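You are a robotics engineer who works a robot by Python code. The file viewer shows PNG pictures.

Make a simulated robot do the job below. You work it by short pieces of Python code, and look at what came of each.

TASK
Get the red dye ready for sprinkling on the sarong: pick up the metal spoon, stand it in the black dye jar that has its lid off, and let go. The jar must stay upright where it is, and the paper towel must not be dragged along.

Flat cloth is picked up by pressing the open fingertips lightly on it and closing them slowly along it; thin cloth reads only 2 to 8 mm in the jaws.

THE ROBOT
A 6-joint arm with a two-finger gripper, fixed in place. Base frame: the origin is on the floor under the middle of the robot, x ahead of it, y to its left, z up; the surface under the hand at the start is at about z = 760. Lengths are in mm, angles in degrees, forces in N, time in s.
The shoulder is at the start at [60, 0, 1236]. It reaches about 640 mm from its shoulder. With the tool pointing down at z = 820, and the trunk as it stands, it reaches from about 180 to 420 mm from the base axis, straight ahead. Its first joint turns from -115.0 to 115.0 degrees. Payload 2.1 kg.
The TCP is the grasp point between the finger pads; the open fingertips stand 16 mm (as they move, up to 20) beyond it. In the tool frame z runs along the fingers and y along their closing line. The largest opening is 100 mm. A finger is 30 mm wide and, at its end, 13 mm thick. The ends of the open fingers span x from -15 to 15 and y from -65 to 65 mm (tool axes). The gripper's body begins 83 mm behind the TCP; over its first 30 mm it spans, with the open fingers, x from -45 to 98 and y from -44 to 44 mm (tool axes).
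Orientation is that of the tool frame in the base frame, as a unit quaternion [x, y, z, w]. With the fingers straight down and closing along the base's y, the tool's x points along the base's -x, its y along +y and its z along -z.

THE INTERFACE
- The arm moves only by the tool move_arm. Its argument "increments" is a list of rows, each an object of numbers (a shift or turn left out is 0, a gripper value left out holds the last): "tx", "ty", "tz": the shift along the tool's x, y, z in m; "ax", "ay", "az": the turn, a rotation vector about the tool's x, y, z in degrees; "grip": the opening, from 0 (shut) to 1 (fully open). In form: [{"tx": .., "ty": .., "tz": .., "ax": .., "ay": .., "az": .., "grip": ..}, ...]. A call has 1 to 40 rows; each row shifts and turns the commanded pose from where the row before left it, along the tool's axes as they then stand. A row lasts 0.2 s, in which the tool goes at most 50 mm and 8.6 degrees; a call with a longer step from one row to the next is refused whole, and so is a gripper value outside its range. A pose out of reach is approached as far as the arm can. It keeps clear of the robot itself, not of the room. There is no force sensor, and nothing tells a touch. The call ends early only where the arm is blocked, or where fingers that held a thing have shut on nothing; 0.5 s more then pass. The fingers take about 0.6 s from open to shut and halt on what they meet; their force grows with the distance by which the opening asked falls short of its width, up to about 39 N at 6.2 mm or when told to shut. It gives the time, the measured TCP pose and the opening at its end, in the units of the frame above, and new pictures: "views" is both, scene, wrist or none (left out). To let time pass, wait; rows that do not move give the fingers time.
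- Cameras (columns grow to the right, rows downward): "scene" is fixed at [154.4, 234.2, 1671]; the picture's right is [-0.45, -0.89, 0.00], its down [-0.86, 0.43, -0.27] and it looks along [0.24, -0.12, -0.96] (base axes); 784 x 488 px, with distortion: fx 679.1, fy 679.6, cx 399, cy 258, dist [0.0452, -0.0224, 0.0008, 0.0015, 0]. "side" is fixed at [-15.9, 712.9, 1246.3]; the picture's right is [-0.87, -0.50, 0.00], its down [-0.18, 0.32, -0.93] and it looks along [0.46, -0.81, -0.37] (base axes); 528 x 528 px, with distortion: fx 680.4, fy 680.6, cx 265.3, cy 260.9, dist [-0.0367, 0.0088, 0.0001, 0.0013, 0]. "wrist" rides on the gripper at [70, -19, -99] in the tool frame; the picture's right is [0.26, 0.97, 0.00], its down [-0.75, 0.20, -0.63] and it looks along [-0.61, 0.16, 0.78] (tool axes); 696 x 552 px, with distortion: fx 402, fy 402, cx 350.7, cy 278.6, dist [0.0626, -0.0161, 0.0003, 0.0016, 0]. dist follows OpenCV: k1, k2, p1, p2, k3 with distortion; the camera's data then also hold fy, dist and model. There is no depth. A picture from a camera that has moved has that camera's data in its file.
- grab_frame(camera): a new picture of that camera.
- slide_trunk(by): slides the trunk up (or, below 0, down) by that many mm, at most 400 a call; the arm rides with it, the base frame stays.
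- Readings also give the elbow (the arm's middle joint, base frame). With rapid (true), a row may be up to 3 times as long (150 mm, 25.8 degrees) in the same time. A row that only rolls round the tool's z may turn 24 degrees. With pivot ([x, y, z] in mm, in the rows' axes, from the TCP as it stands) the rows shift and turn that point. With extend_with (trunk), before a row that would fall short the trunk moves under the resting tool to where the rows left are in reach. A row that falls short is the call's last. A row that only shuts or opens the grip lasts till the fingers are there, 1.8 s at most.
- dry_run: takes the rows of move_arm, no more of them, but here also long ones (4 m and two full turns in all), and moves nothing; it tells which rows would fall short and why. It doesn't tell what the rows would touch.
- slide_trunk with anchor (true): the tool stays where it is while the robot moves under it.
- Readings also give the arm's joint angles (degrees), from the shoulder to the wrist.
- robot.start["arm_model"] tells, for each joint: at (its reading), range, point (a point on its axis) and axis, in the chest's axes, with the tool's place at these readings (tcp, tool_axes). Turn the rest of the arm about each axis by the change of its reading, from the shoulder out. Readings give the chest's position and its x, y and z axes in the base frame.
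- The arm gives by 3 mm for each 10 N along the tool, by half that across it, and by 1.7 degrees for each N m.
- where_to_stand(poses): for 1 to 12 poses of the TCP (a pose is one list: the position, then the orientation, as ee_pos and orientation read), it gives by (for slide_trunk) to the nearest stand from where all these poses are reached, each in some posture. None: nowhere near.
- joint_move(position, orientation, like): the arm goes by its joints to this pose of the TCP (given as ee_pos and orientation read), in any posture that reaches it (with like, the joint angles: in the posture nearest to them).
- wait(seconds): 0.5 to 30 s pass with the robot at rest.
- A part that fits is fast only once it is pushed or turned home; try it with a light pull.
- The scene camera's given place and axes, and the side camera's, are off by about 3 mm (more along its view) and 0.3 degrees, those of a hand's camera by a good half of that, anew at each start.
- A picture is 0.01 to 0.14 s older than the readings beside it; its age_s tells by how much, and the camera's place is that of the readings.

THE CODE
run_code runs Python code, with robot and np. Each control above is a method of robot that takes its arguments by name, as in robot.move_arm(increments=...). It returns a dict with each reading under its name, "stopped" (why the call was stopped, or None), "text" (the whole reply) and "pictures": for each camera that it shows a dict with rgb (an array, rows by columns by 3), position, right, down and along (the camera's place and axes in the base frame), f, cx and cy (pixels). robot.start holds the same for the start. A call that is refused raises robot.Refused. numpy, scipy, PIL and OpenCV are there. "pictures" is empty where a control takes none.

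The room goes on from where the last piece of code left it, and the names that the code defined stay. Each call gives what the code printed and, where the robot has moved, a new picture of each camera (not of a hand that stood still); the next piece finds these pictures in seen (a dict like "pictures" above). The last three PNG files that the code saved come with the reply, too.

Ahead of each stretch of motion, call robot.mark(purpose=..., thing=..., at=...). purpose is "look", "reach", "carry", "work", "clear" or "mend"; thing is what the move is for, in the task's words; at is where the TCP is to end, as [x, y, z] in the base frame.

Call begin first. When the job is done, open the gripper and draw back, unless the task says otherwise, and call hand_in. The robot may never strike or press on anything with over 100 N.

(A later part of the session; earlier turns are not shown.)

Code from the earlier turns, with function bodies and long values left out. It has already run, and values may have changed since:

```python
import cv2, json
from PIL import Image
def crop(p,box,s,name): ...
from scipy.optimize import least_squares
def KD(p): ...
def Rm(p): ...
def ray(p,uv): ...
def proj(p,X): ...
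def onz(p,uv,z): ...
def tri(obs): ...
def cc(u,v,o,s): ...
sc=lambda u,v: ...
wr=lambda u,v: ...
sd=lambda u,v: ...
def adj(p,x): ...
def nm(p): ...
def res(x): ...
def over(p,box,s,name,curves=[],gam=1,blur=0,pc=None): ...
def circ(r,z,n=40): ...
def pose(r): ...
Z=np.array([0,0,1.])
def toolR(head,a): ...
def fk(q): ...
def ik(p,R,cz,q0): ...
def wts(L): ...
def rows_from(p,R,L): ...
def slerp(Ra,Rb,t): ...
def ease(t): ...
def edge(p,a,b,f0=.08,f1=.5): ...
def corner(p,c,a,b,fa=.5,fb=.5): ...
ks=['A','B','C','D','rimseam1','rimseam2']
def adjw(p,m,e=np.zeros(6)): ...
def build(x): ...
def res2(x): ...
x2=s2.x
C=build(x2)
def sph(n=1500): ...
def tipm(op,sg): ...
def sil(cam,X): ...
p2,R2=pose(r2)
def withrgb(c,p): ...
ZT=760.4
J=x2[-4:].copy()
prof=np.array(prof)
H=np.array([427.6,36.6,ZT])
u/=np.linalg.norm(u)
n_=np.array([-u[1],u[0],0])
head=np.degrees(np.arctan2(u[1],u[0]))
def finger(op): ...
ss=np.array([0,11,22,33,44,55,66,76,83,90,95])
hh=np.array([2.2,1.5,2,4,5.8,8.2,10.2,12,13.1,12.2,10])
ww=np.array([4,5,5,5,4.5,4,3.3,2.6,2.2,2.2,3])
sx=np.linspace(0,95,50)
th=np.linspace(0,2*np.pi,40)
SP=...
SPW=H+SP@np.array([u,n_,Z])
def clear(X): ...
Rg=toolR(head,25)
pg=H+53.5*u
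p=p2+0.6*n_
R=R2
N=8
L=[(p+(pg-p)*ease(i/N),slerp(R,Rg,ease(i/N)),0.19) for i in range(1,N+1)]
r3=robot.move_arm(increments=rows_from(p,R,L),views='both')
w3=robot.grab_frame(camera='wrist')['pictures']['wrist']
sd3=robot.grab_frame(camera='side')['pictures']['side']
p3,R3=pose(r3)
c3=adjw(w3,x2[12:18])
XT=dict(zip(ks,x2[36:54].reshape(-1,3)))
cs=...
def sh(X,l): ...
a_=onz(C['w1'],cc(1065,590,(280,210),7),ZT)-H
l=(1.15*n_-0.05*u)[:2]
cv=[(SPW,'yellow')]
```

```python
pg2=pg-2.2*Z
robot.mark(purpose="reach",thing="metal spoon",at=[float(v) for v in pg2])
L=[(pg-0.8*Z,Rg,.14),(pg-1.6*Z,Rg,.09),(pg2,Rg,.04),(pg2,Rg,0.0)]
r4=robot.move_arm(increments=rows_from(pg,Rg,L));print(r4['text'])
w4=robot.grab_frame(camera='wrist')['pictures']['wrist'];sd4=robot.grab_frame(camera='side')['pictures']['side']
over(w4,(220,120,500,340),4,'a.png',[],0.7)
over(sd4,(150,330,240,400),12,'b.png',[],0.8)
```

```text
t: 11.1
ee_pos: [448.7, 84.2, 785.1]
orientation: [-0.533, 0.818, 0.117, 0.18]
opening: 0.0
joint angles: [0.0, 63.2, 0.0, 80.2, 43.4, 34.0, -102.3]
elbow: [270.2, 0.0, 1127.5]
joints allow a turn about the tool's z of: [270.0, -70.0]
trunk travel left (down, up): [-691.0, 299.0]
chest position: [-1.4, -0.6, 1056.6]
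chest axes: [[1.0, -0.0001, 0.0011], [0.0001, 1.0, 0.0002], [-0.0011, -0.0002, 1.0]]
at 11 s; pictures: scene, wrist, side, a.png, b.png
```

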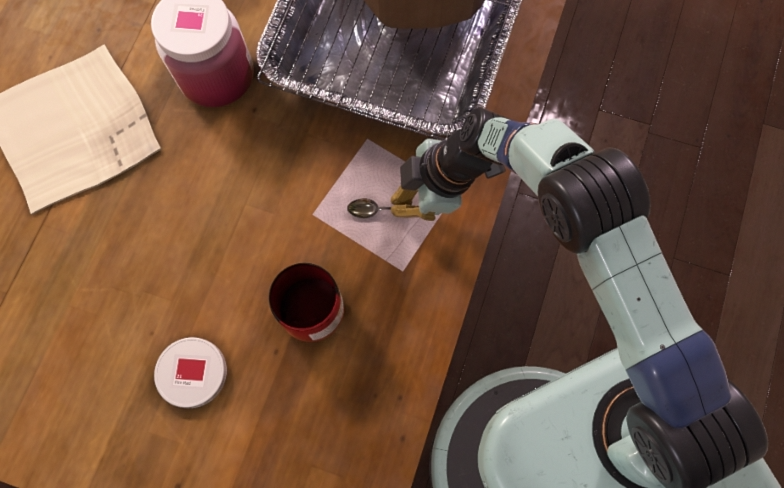

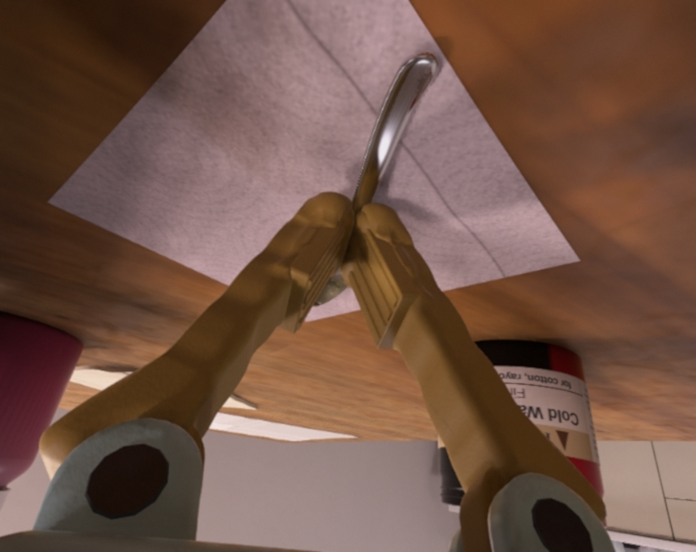

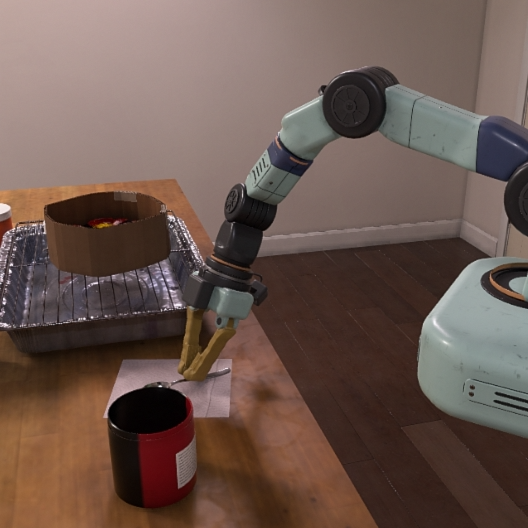

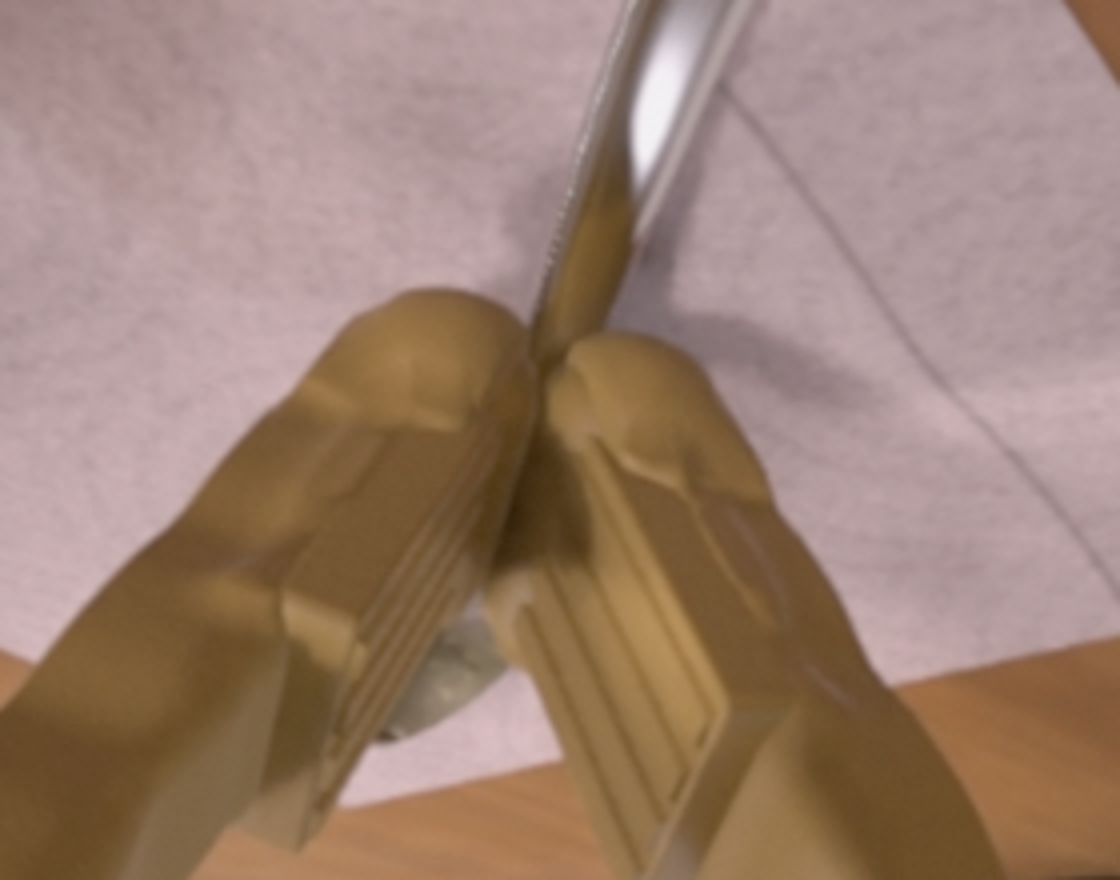

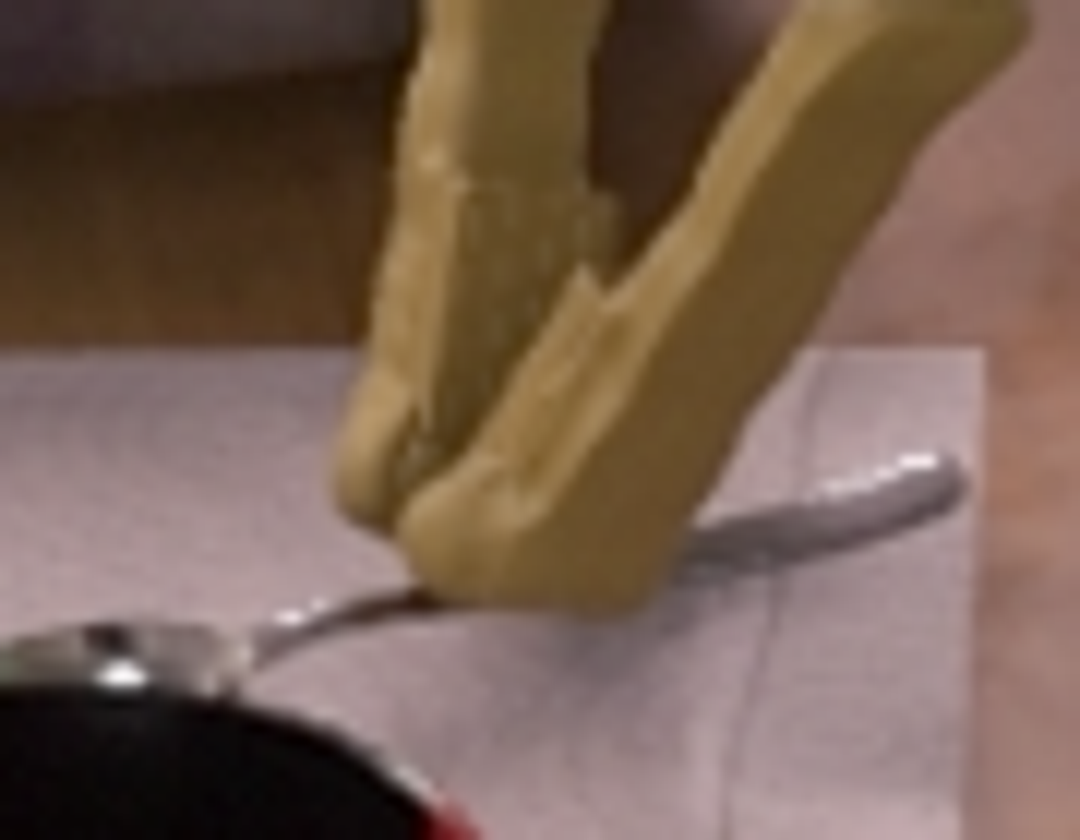

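```python
sc4=seen['scene']
over(w4,(290,160,420,320),8,'a.png',[],0.55)
a=np.hstack([w3['rgb'][30:230,330:460],w4['rgb'][30:230,330:460]]);crop({'rgb':a},(0,0,260,200),5,'b.png')
a=np.vstack([r3['pictures']['scene']['rgb'][175:235,335:445],sc4['rgb'][175:235,335:445]]);crop({'rgb':a},(0,0,110,120),10,'c.png')
for w in(w3,w4): print(w['position'],np.round(Rm(w),4).tolist())
```

```text
[423.7 -18.9 846.5] [[-0.9791, 0.1739, -0.1053], [-0.0135, 0.4614, 0.8871], [0.2028, 0.87, -0.4494]]
[423.8 -20.4 847.2] [[-0.9786, 0.1748, -0.1084], [-0.0156, 0.4625, 0.8865], [0.2051, 0.8692, -0.4499]]
at 11 s; pictures: a.png, b.png, c.png
```

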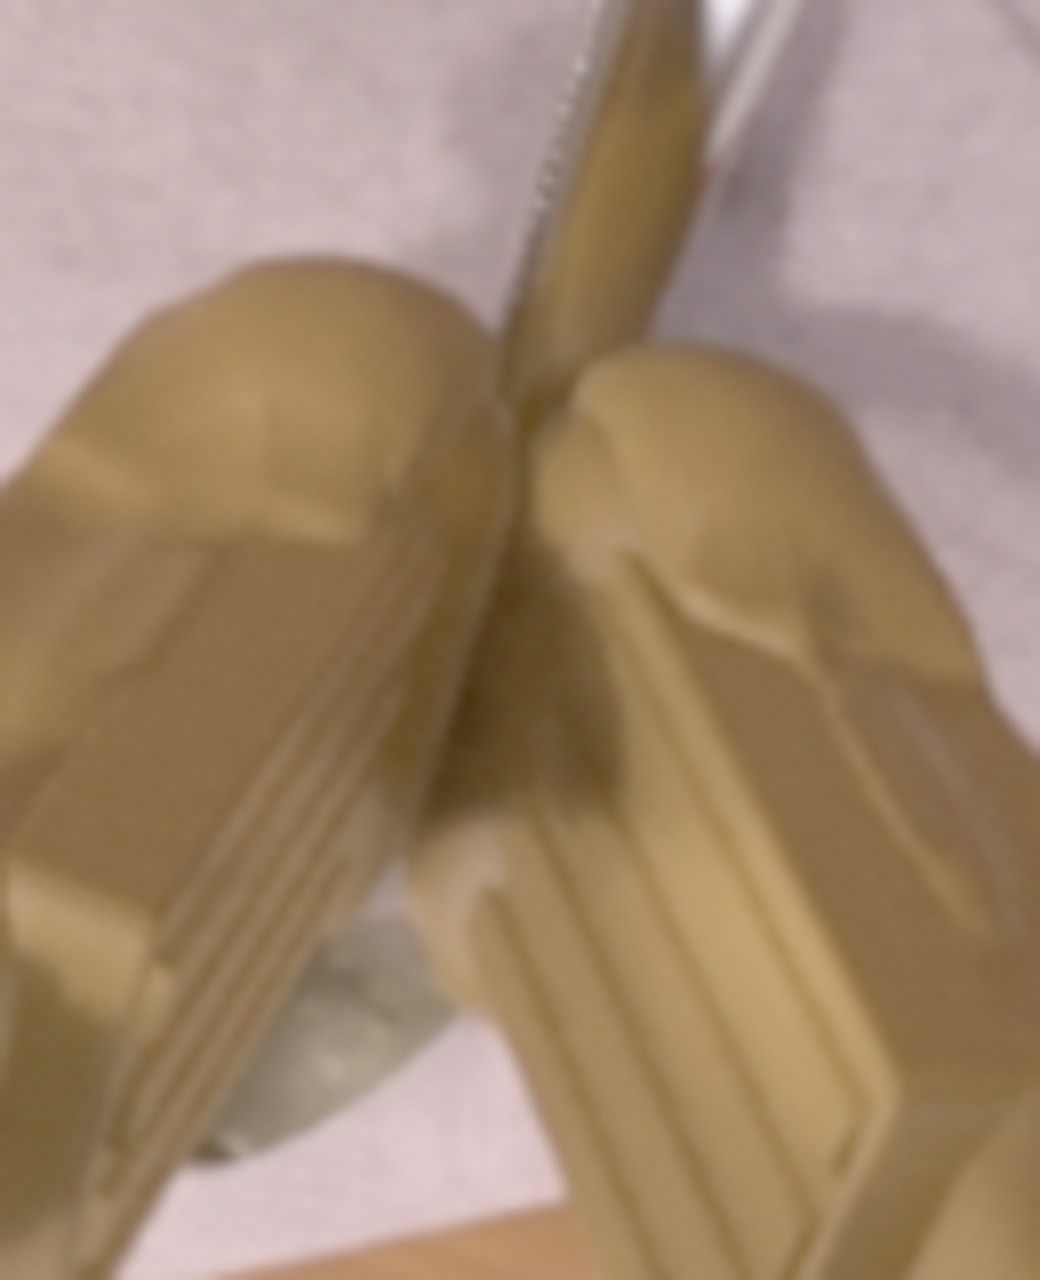

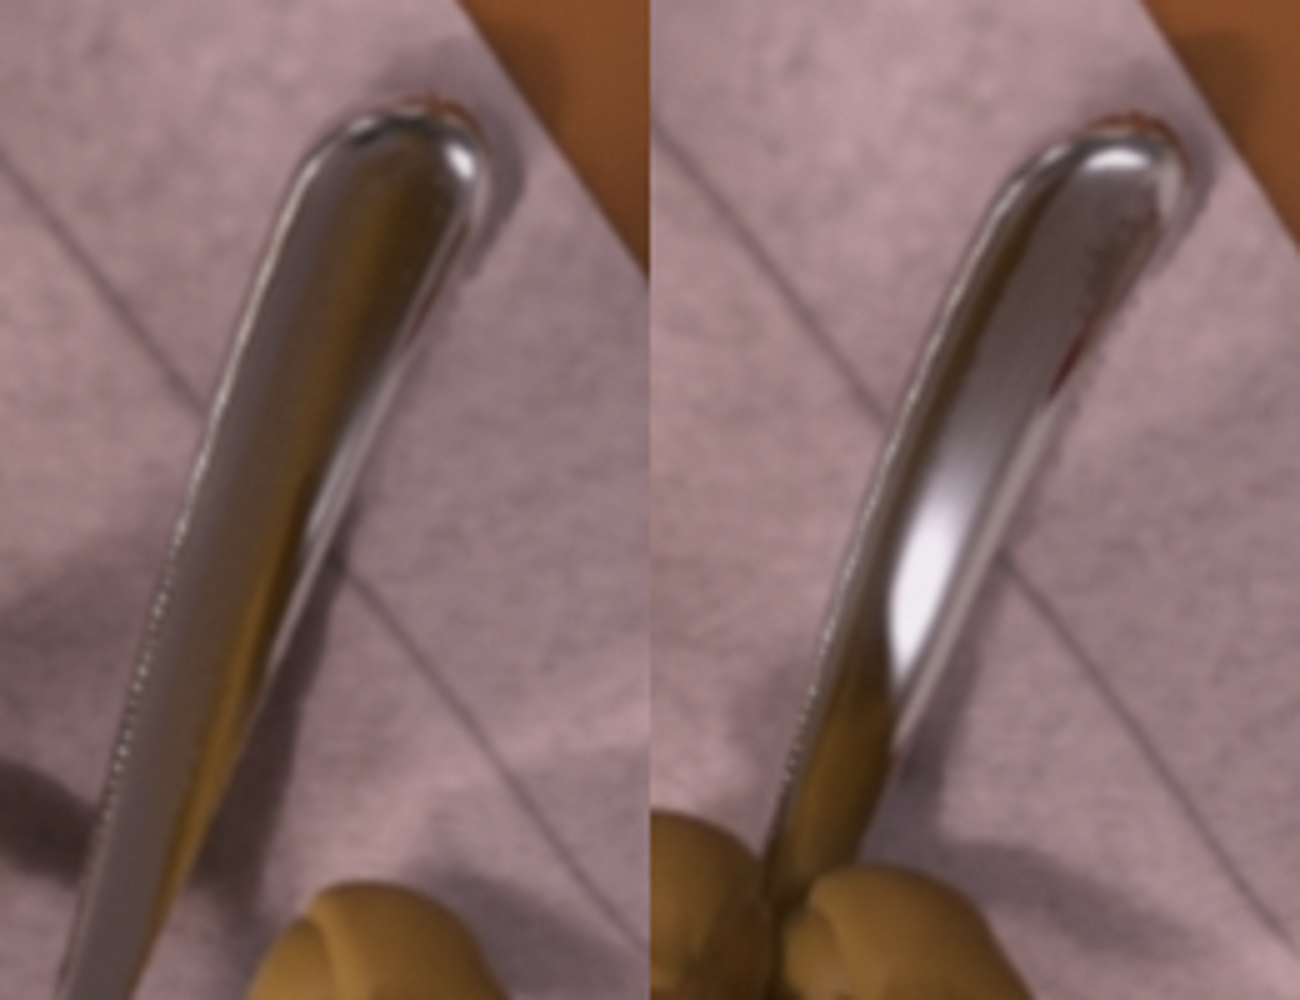

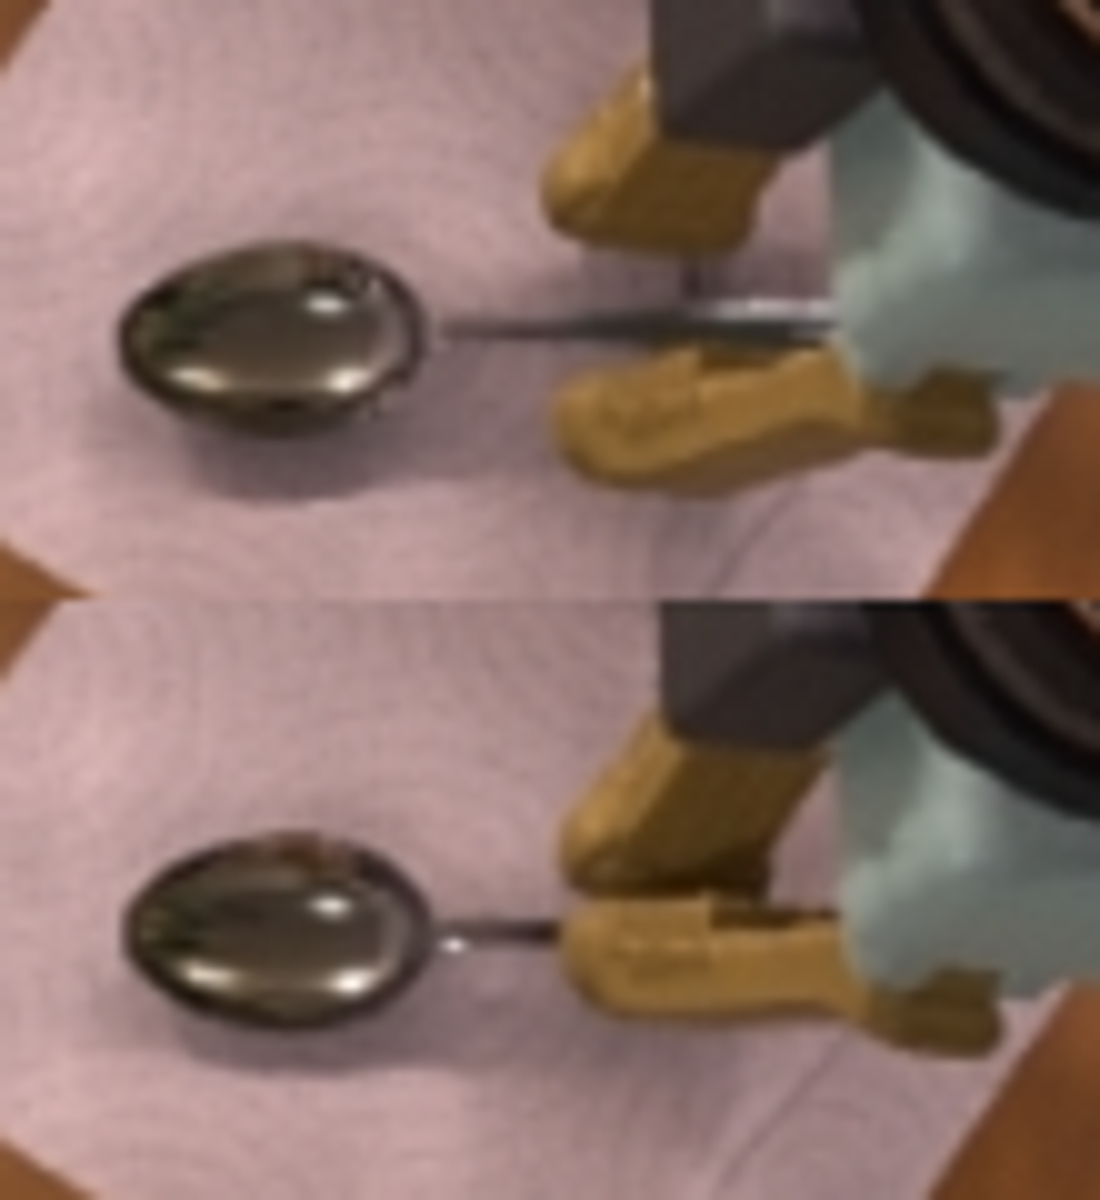

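```python
p4,R4=pose(r4);sc3=r3['pictures']['scene']
def pair(cam,ims,box,s,name,ps):
    out=[]
    for im,(p,R,op) in zip(ims,ps):
        over(withrgb(cam,im),box,s,'/tmp/t.png',[(sil(cam,p+R.apply(tipm(op,sg)))[::2],'cyan') for sg in(1,-1)]+[(prof,'red')],0.8);out.append(np.array(Image.open('/tmp/t.png')))
    Image.fromarray(np.hstack(out)).save(name)
pair(C['sd'],(sd3,sd4),(168,345,218,395),15,'a.png',((p3,R3,18.6),(p4,R4,0)))
pair(C['sc'],(sc3,sc4),(380,178,430,228),15,'b.png',((p3,R3,18.6),(p4,R4,0)))
# actual hand motion between the two wrist pictures, from table-fixed features
def track(a,b,box):
    x0,y0,x1,y1=box;A=cv2.cvtColor(a['rgb'],cv2.COLOR_RGB2GRAY).astype(np.float32);B=cv2.cvtColor(b['rgb'],cv2.COLOR_RGB2GRAY).astype(np.float32)
    M=np.array([[1,0,x0],[0,1,y0]],np.float32)
    c,M=cv2.findTransformECC(A[y0:y1,x0:x1],B,M,cv2.MOTION_TRANSLATION,(3,100,1e-5),None,3);return round(c,3),M[:,2]-[x0,y0]
print('side body',track(sd3,sd4,(190,270,250,315)),'scene body',track(sc3,sc4,(410,150,470,200)),'chest',track(sd3,sd4,(440,330,525,425)),'tray',track(sd3,sd4,(20,200,150,330)))
print('side body 2->3',proj(C['sd'],p3+R3.apply([0,40,-100]))-proj(C['sd'],p3+Z+R3.apply([0,40,-100])))
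```

```text
side body (0.996, array([ 0.69, -0.27])) scene body (0.98, array([0.96, 0.22])) chest (0.999, array([ 1.05, -0.21])) tray (0.999, array([-0.  ,  0.03]))
side body 2->3 [[0.01 0.72]]
at 11 s; pictures: a.png, t.png, b.png
```

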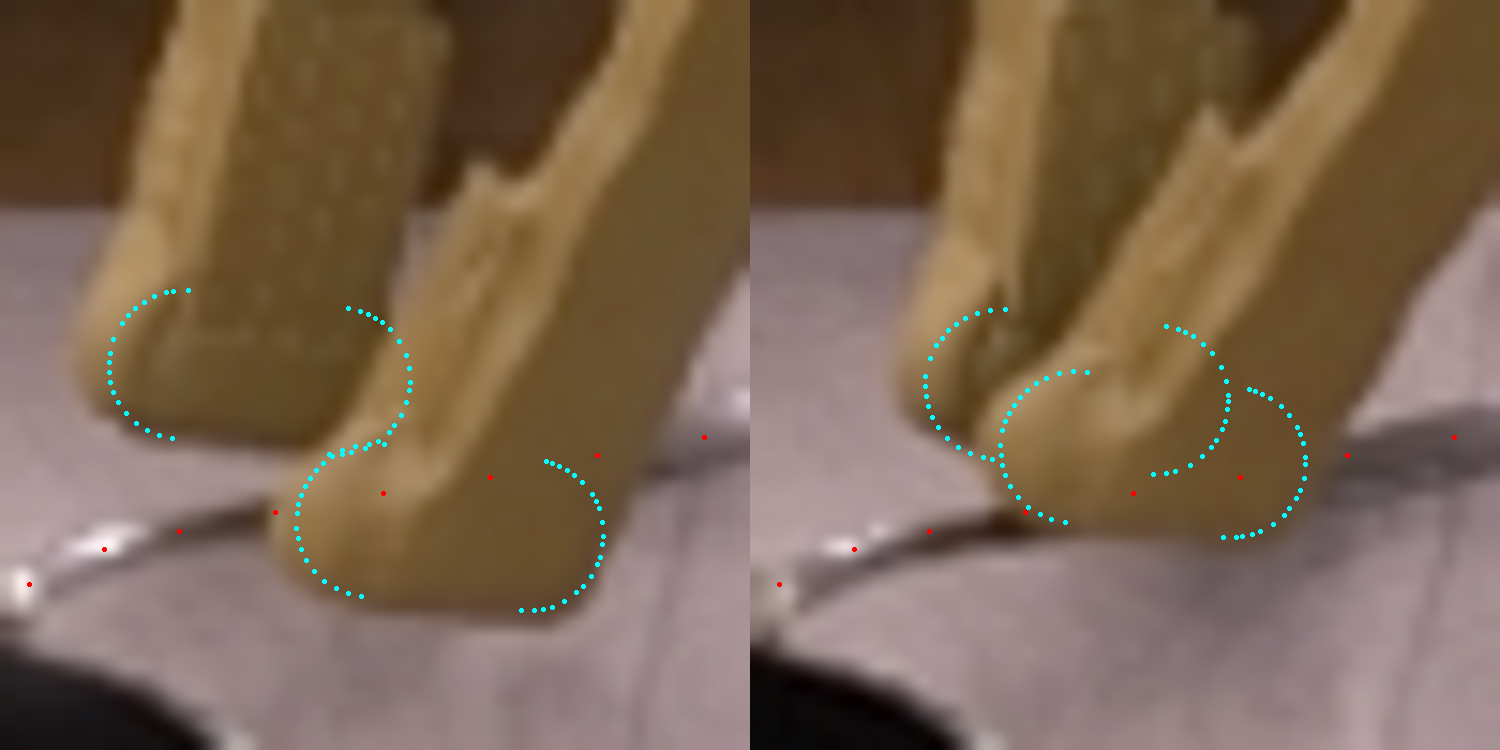

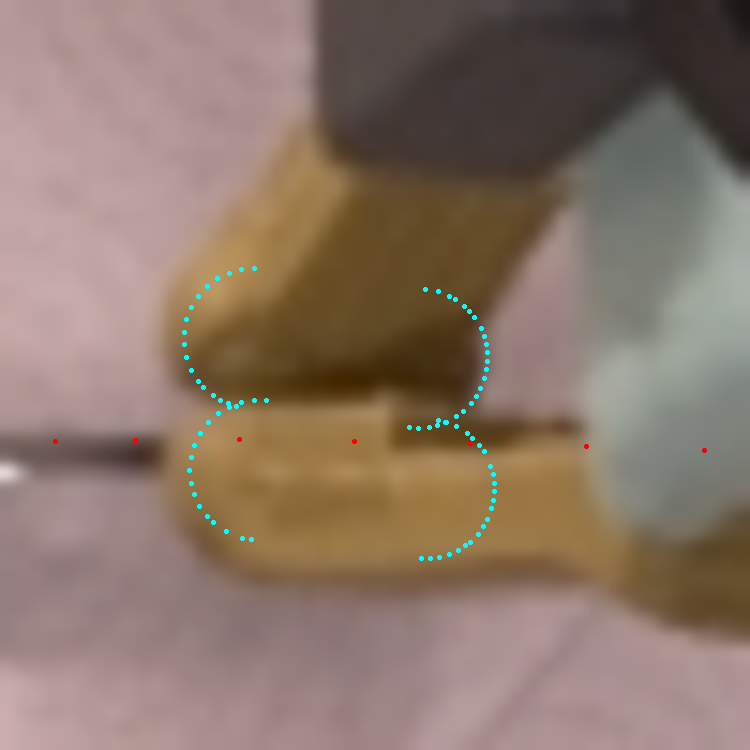

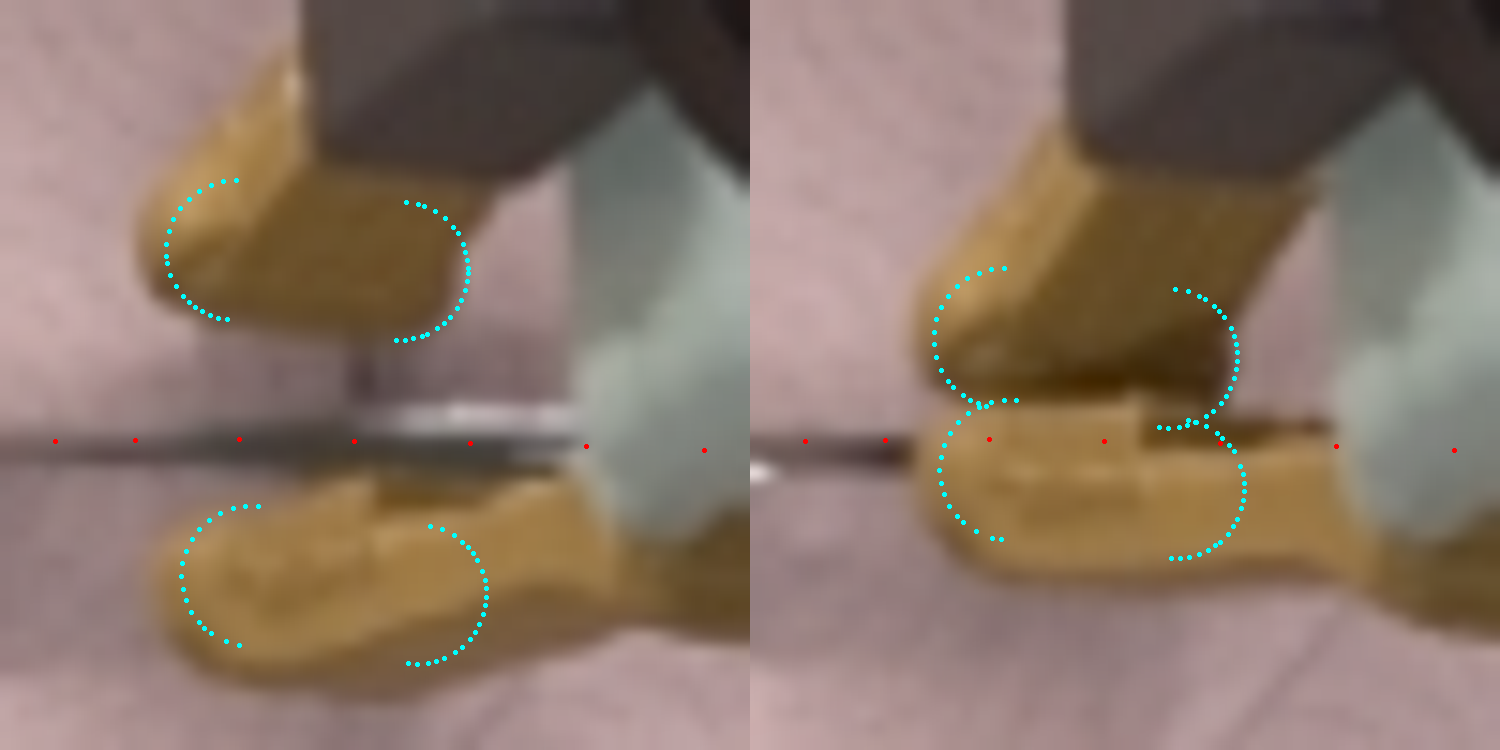

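```python
pg3=pg2+6.5*u-1.0*Z
robot.mark(purpose="mend",thing="metal spoon",at=[float(v) for v in pg3])
L=[(pg2,Rg,.17)]+[(pg2+(pg3-pg2)*ease(i/4),Rg,.17) for i in range(1,5)]
rows=rows_from(pg2,Rg,L);rows[0]={'grip':.17}
r5=robot.move_arm(increments=rows);print(r5['text'])
def grab(): return [robot.grab_frame(camera=c)['pictures'][c] for c in('wrist','side','scene')]
w5,sd5,sc5=grab()
print('side body',track(sd3,sd5,(190,270,250,315)),'scene body',track(sc3,sc5,(410,150,470,200)),'chest',track(sd3,sd5,(440,330,525,425)))
over(w5,(220,120,500,340),4,'a.png',[],0.7)
over(sd5,(150,330,240,400),12,'b.png',[],0.8)
```

```text
t: 12.8
ee_pos: [451.1, 90.6, 782.7]
orientation: [-0.533, 0.818, 0.117, 0.18]
opening: 16.7
joint angles: [-1.0, 63.9, 0.0, 79.4, 43.5, 33.6, -101.5]
elbow: [271.5, 2.3, 1125.7]
joints allow a turn about the tool's z of: [270.0, -70.0]
trunk travel left (down, up): [-691.0, 299.0]
chest position: [0.1, 0.6, 1056.5]
chest axes: [[1.0, 0.0, -0.0001], [0.0, 1.0, -0.0001], [0.0001, 0.0001, 1.0]]
side body (0.992, array([-3.37,  3.51])) scene body (0.993, array([-4.95,  2.08])) chest (0.999, array([0.  , 0.03]))
at 13 s; pictures: scene, wrist, side, a.png, b.png
```

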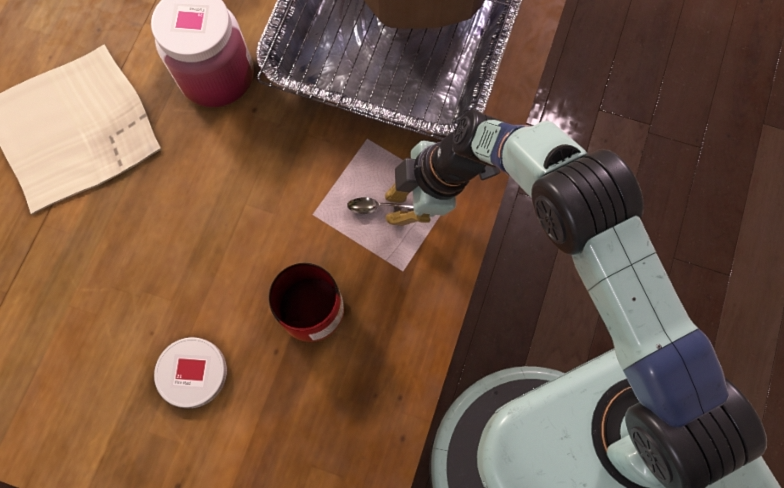

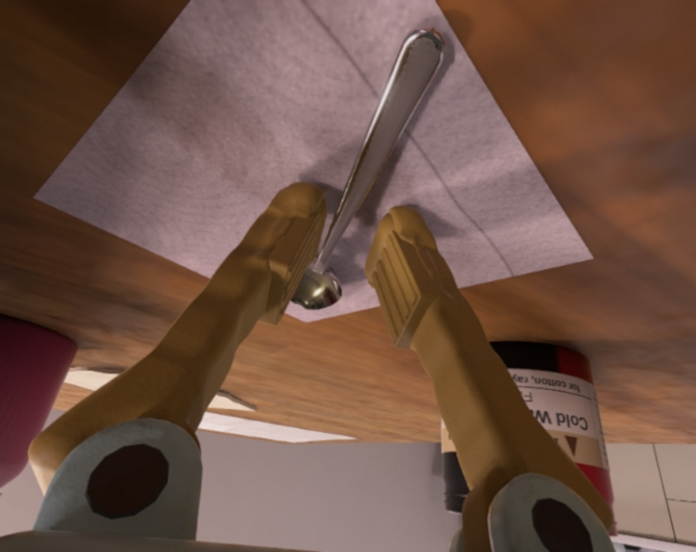

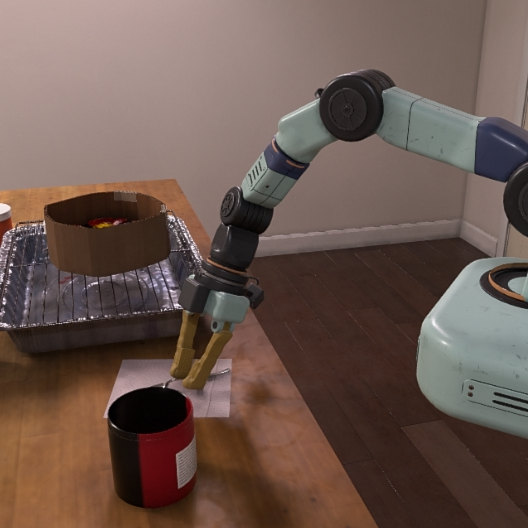

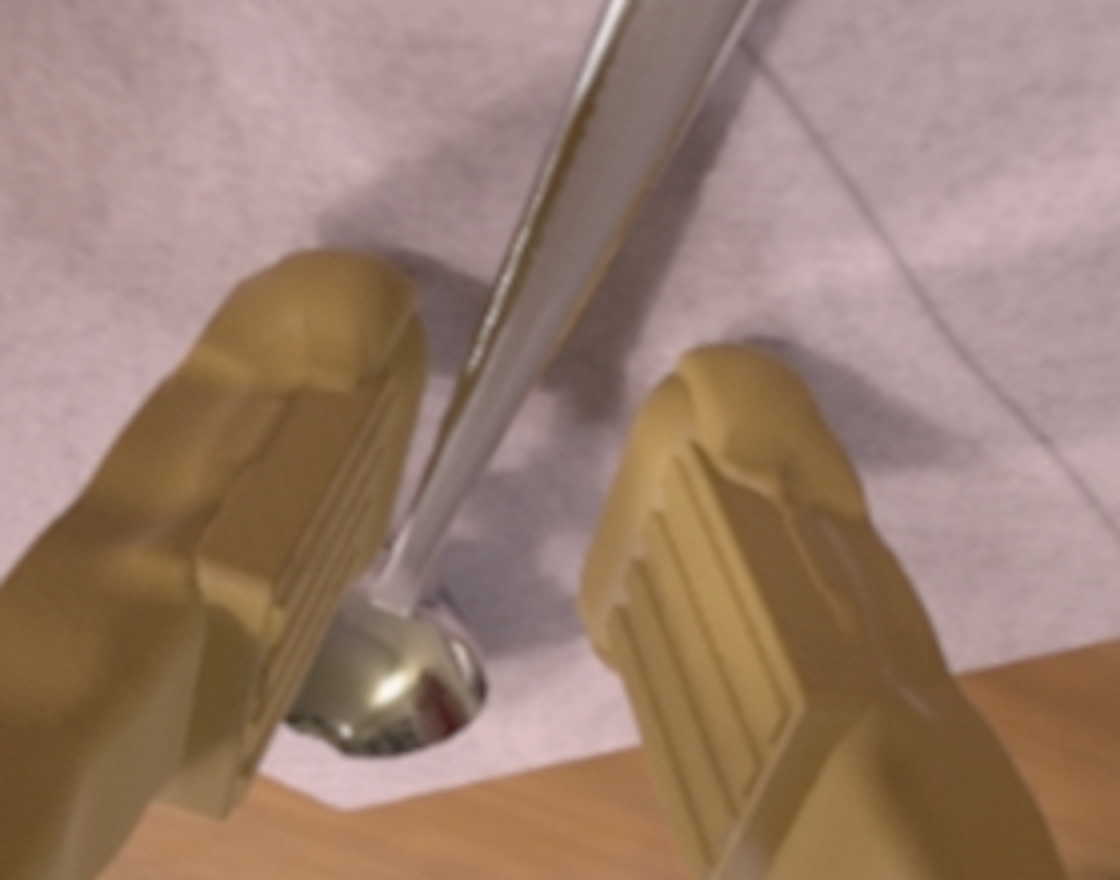

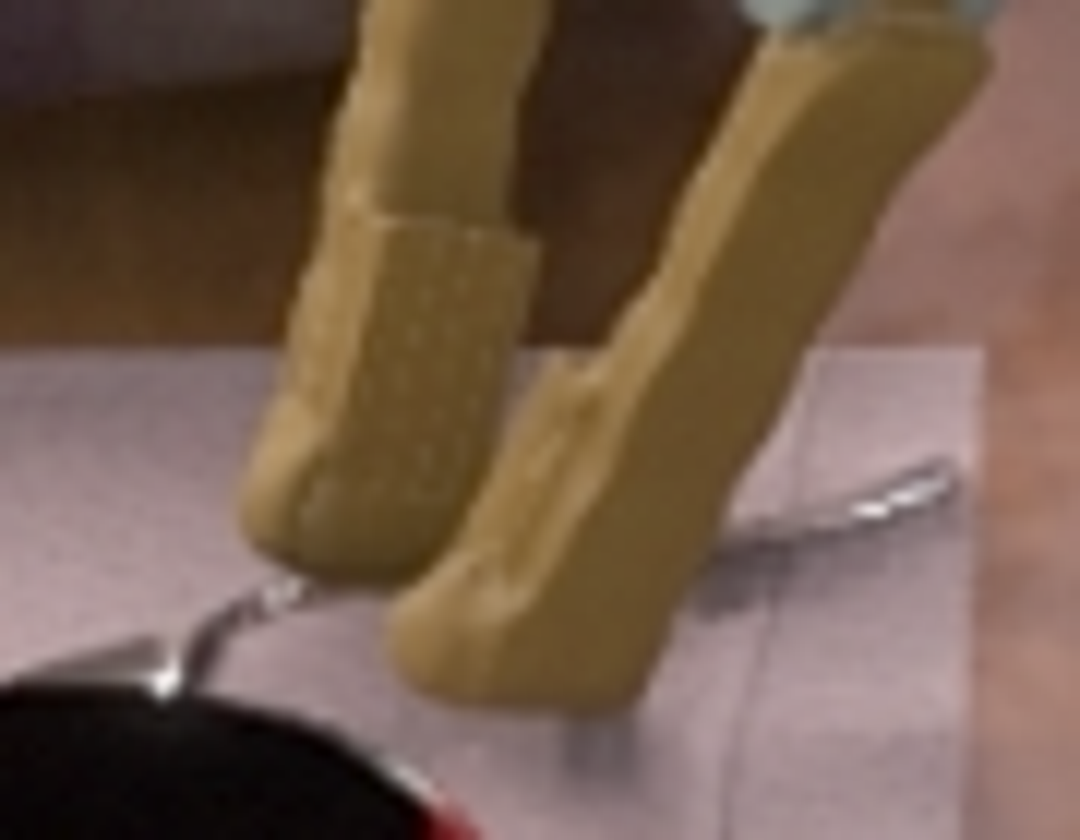

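```python
wa=seen['wrist']
rw=robot.wait(seconds=1.5);print(rw['text'])
w6,sd6,sc6=grab()
a=np.hstack([w['rgb'][20:320,280:460] for w in(w5,wa,w6)]);crop({'rgb':a},(0,0,540,300),3,'a.png')
over(sd6,(140,330,240,400),12,'b.png',[],0.8)
over(sc6,(335,175,445,235),10,'c.png',[],0.8)
def body_shift(sda,sca,sdb,scb,p,R):
    Xs=p+R.apply([-10,30,-100]);Xc=p+R.apply([-10,10,-130])
    d1=track(sda,sdb,(190,270,250,315))[1];d2=track(sca,scb,(410,150,470,200))[1]
    s=least_squares(lambda d:np.r_[proj(C['sd'],Xs+d)[0]-proj(C['sd'],Xs)[0]-d1,proj(C['sc'],Xc+d)[0]-proj(C['sc'],Xc)[0]-d2],np.zeros(3))
    return s.x@np.c_[u,n_,Z],s.fun
print(body_shift(sd3,sc3,sd4,sc4,p3,R3),body_shift(sd3,sc3,sd6,sc6,p3,R3))
```

```text
t: 14.3
ee_pos: [451.0, 90.6, 782.7]
orientation: [-0.533, 0.818, 0.117, 0.18]
opening: 16.7
joint angles: [-1.0, 63.9, 0.0, 79.5, 43.6, 33.6, -101.6]
elbow: [271.5, 2.3, 1125.7]
trunk travel left (down, up): [-691.0, 299.0]
chest position: [0.1, 0.6, 1056.5]
chest axes: [[1.0, 0.0, -0.0001], [0.0, 1.0, -0.0002], [0.0001, 0.0002, 1.0]]
(array([-1.02,  0.31,  0.17]), array([ 0.12,  0.02, -0.1 , -0.07])) (array([ 5.93,  1.34, -2.73]), array([ 0.06,  0.01, -0.05, -0.04]))
at 14 s; pictures: scene, wrist, side, a.png, b.png, c.png
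```

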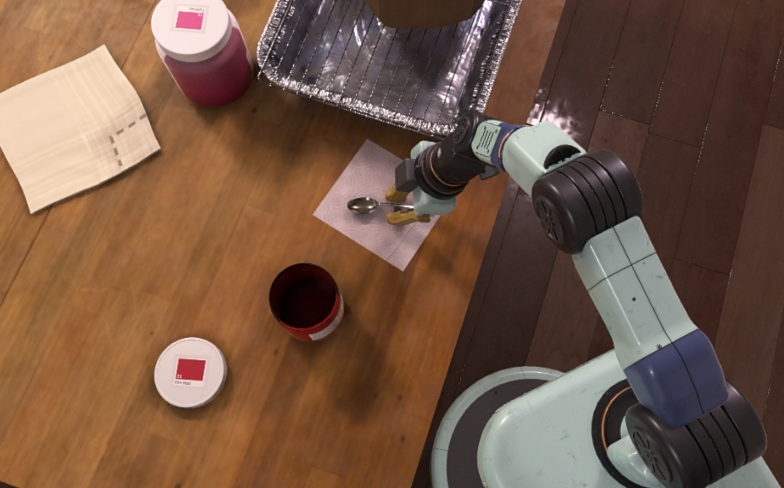

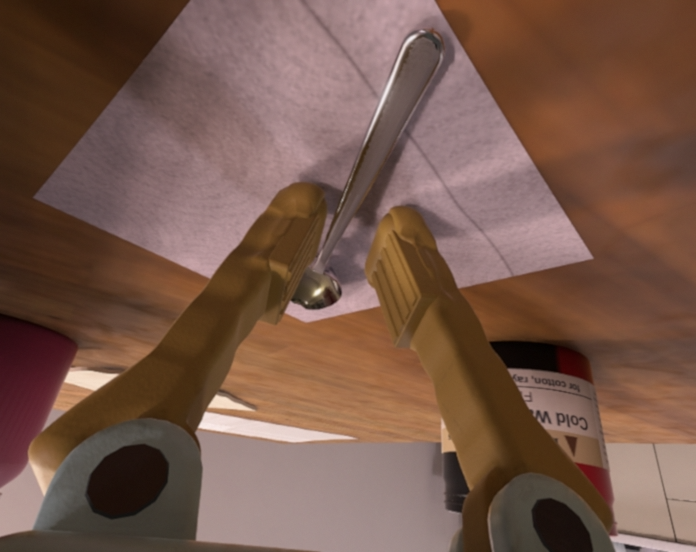

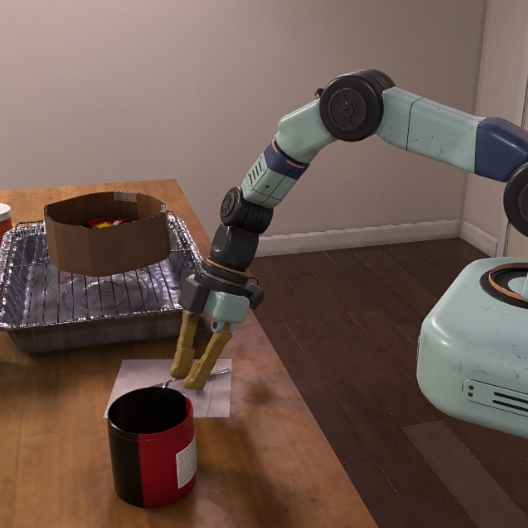

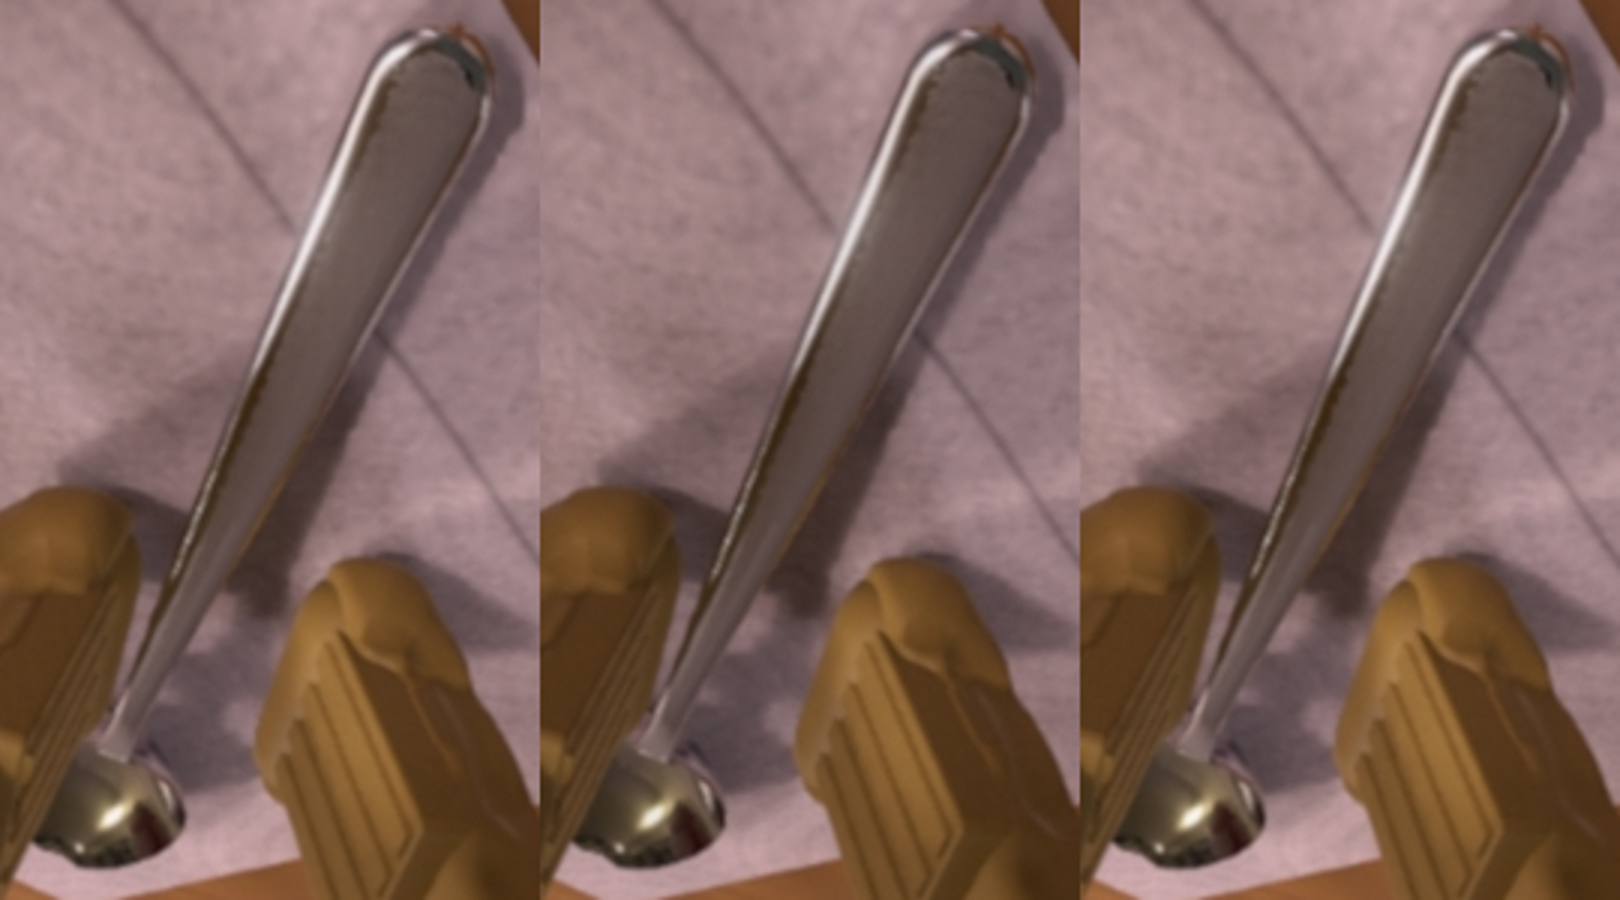

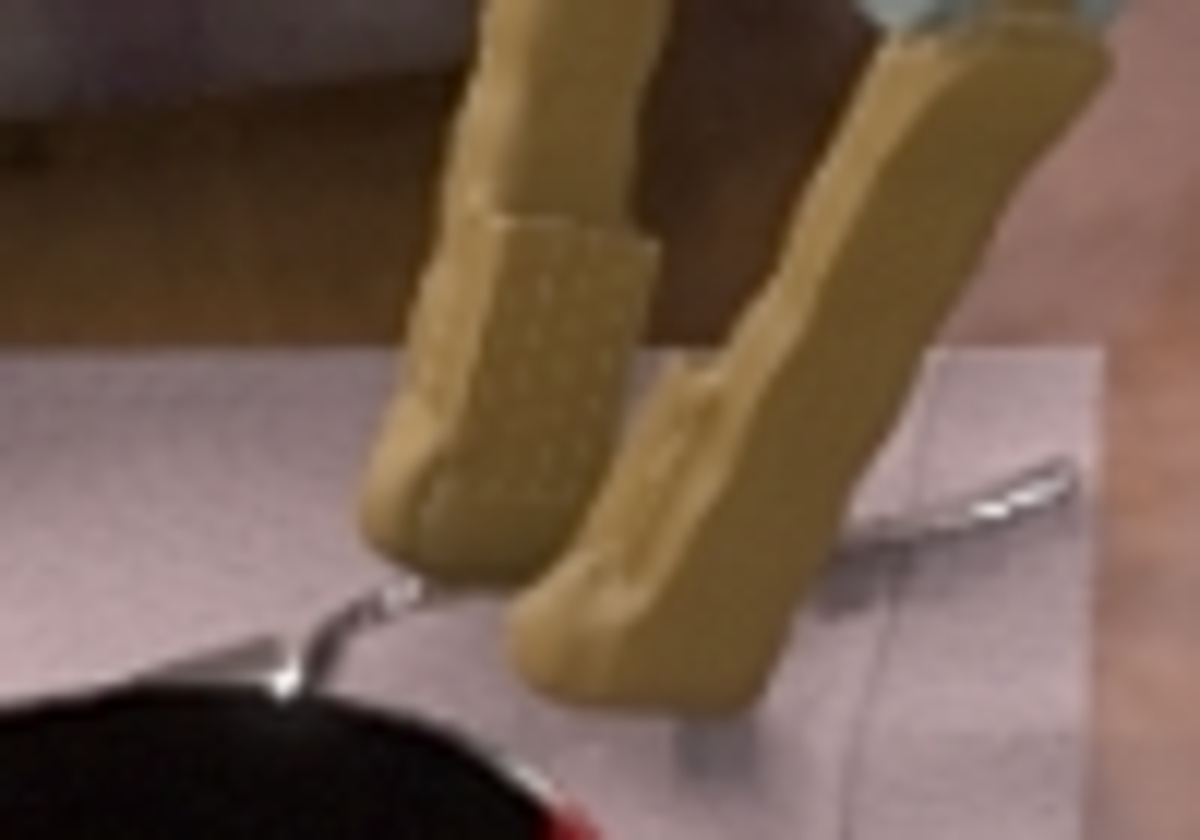

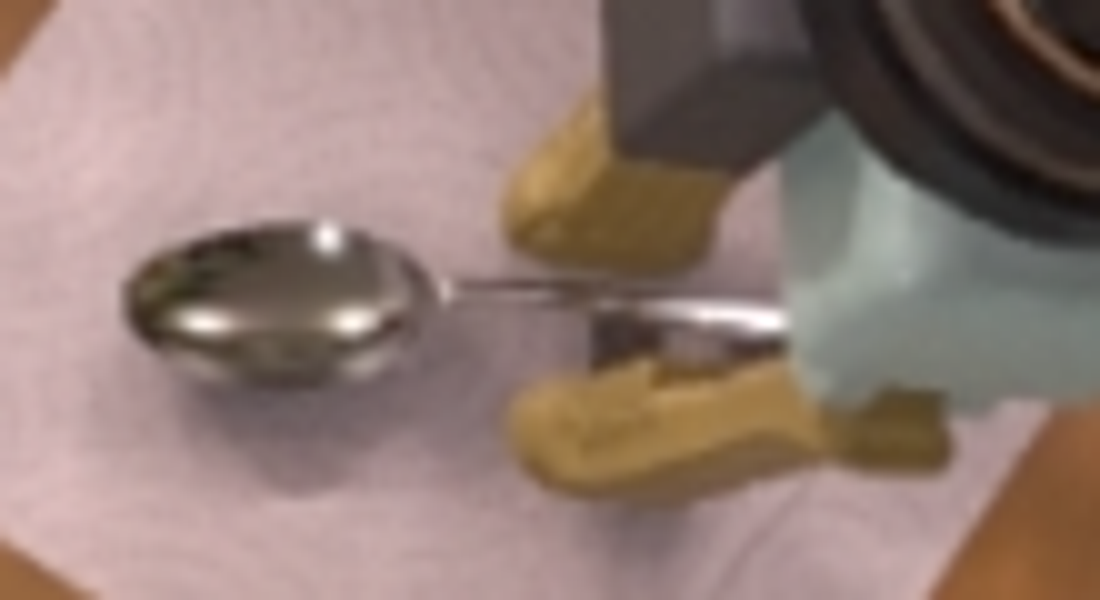

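```python
pg4=pg3-2.3*Z-0.7*n_
robot.mark(purpose="mend",thing="metal spoon",at=[float(v) for v in pg4])
L=[(pg3+(pg4-pg3)*f,Rg,g) for f,g in((.3,.13),(.65,.09),(1,.09))]
r7=robot.move_arm(increments=rows_from(pg3,Rg,L));print(r7['text'])
w7,sd7,sc7=grab()
print(body_shift(sd6,sc6,sd7,sc7,p3,R3),'chest',track(sd3,sd7,(440,330,525,425)))
over(w7,(220,120,500,340),4,'a.png',[],0.7)
over(sd7,(140,330,240,400),12,'b.png',[],0.8)
```

```text
t: 15.4
ee_pos: [450.2, 91.0, 780.8]
orientation: [-0.533, 0.818, 0.117, 0.18]
opening: 8.1
joint angles: [-1.0, 64.5, 0.0, 78.8, 43.5, 33.6, -101.4]
elbow: [269.8, 3.6, 1124.5]
joints allow a turn about the tool's z of: [270.0, -70.0]
trunk travel left (down, up): [-691.0, 299.0]
chest position: [-0.4, 0.3, 1056.5]
chest axes: [[1.0, 0.0, 0.0005], [0.0, 1.0, 0.0001], [-0.0005, -0.0001, 1.0]]
(array([ 0.15, -0.57, -1.7 ]), array([ 0.05,  0.01, -0.04, -0.03])) chest (0.999, array([0.39, 0.06]))
at 16 s; pictures: scene, wrist, side, a.png, b.png
```

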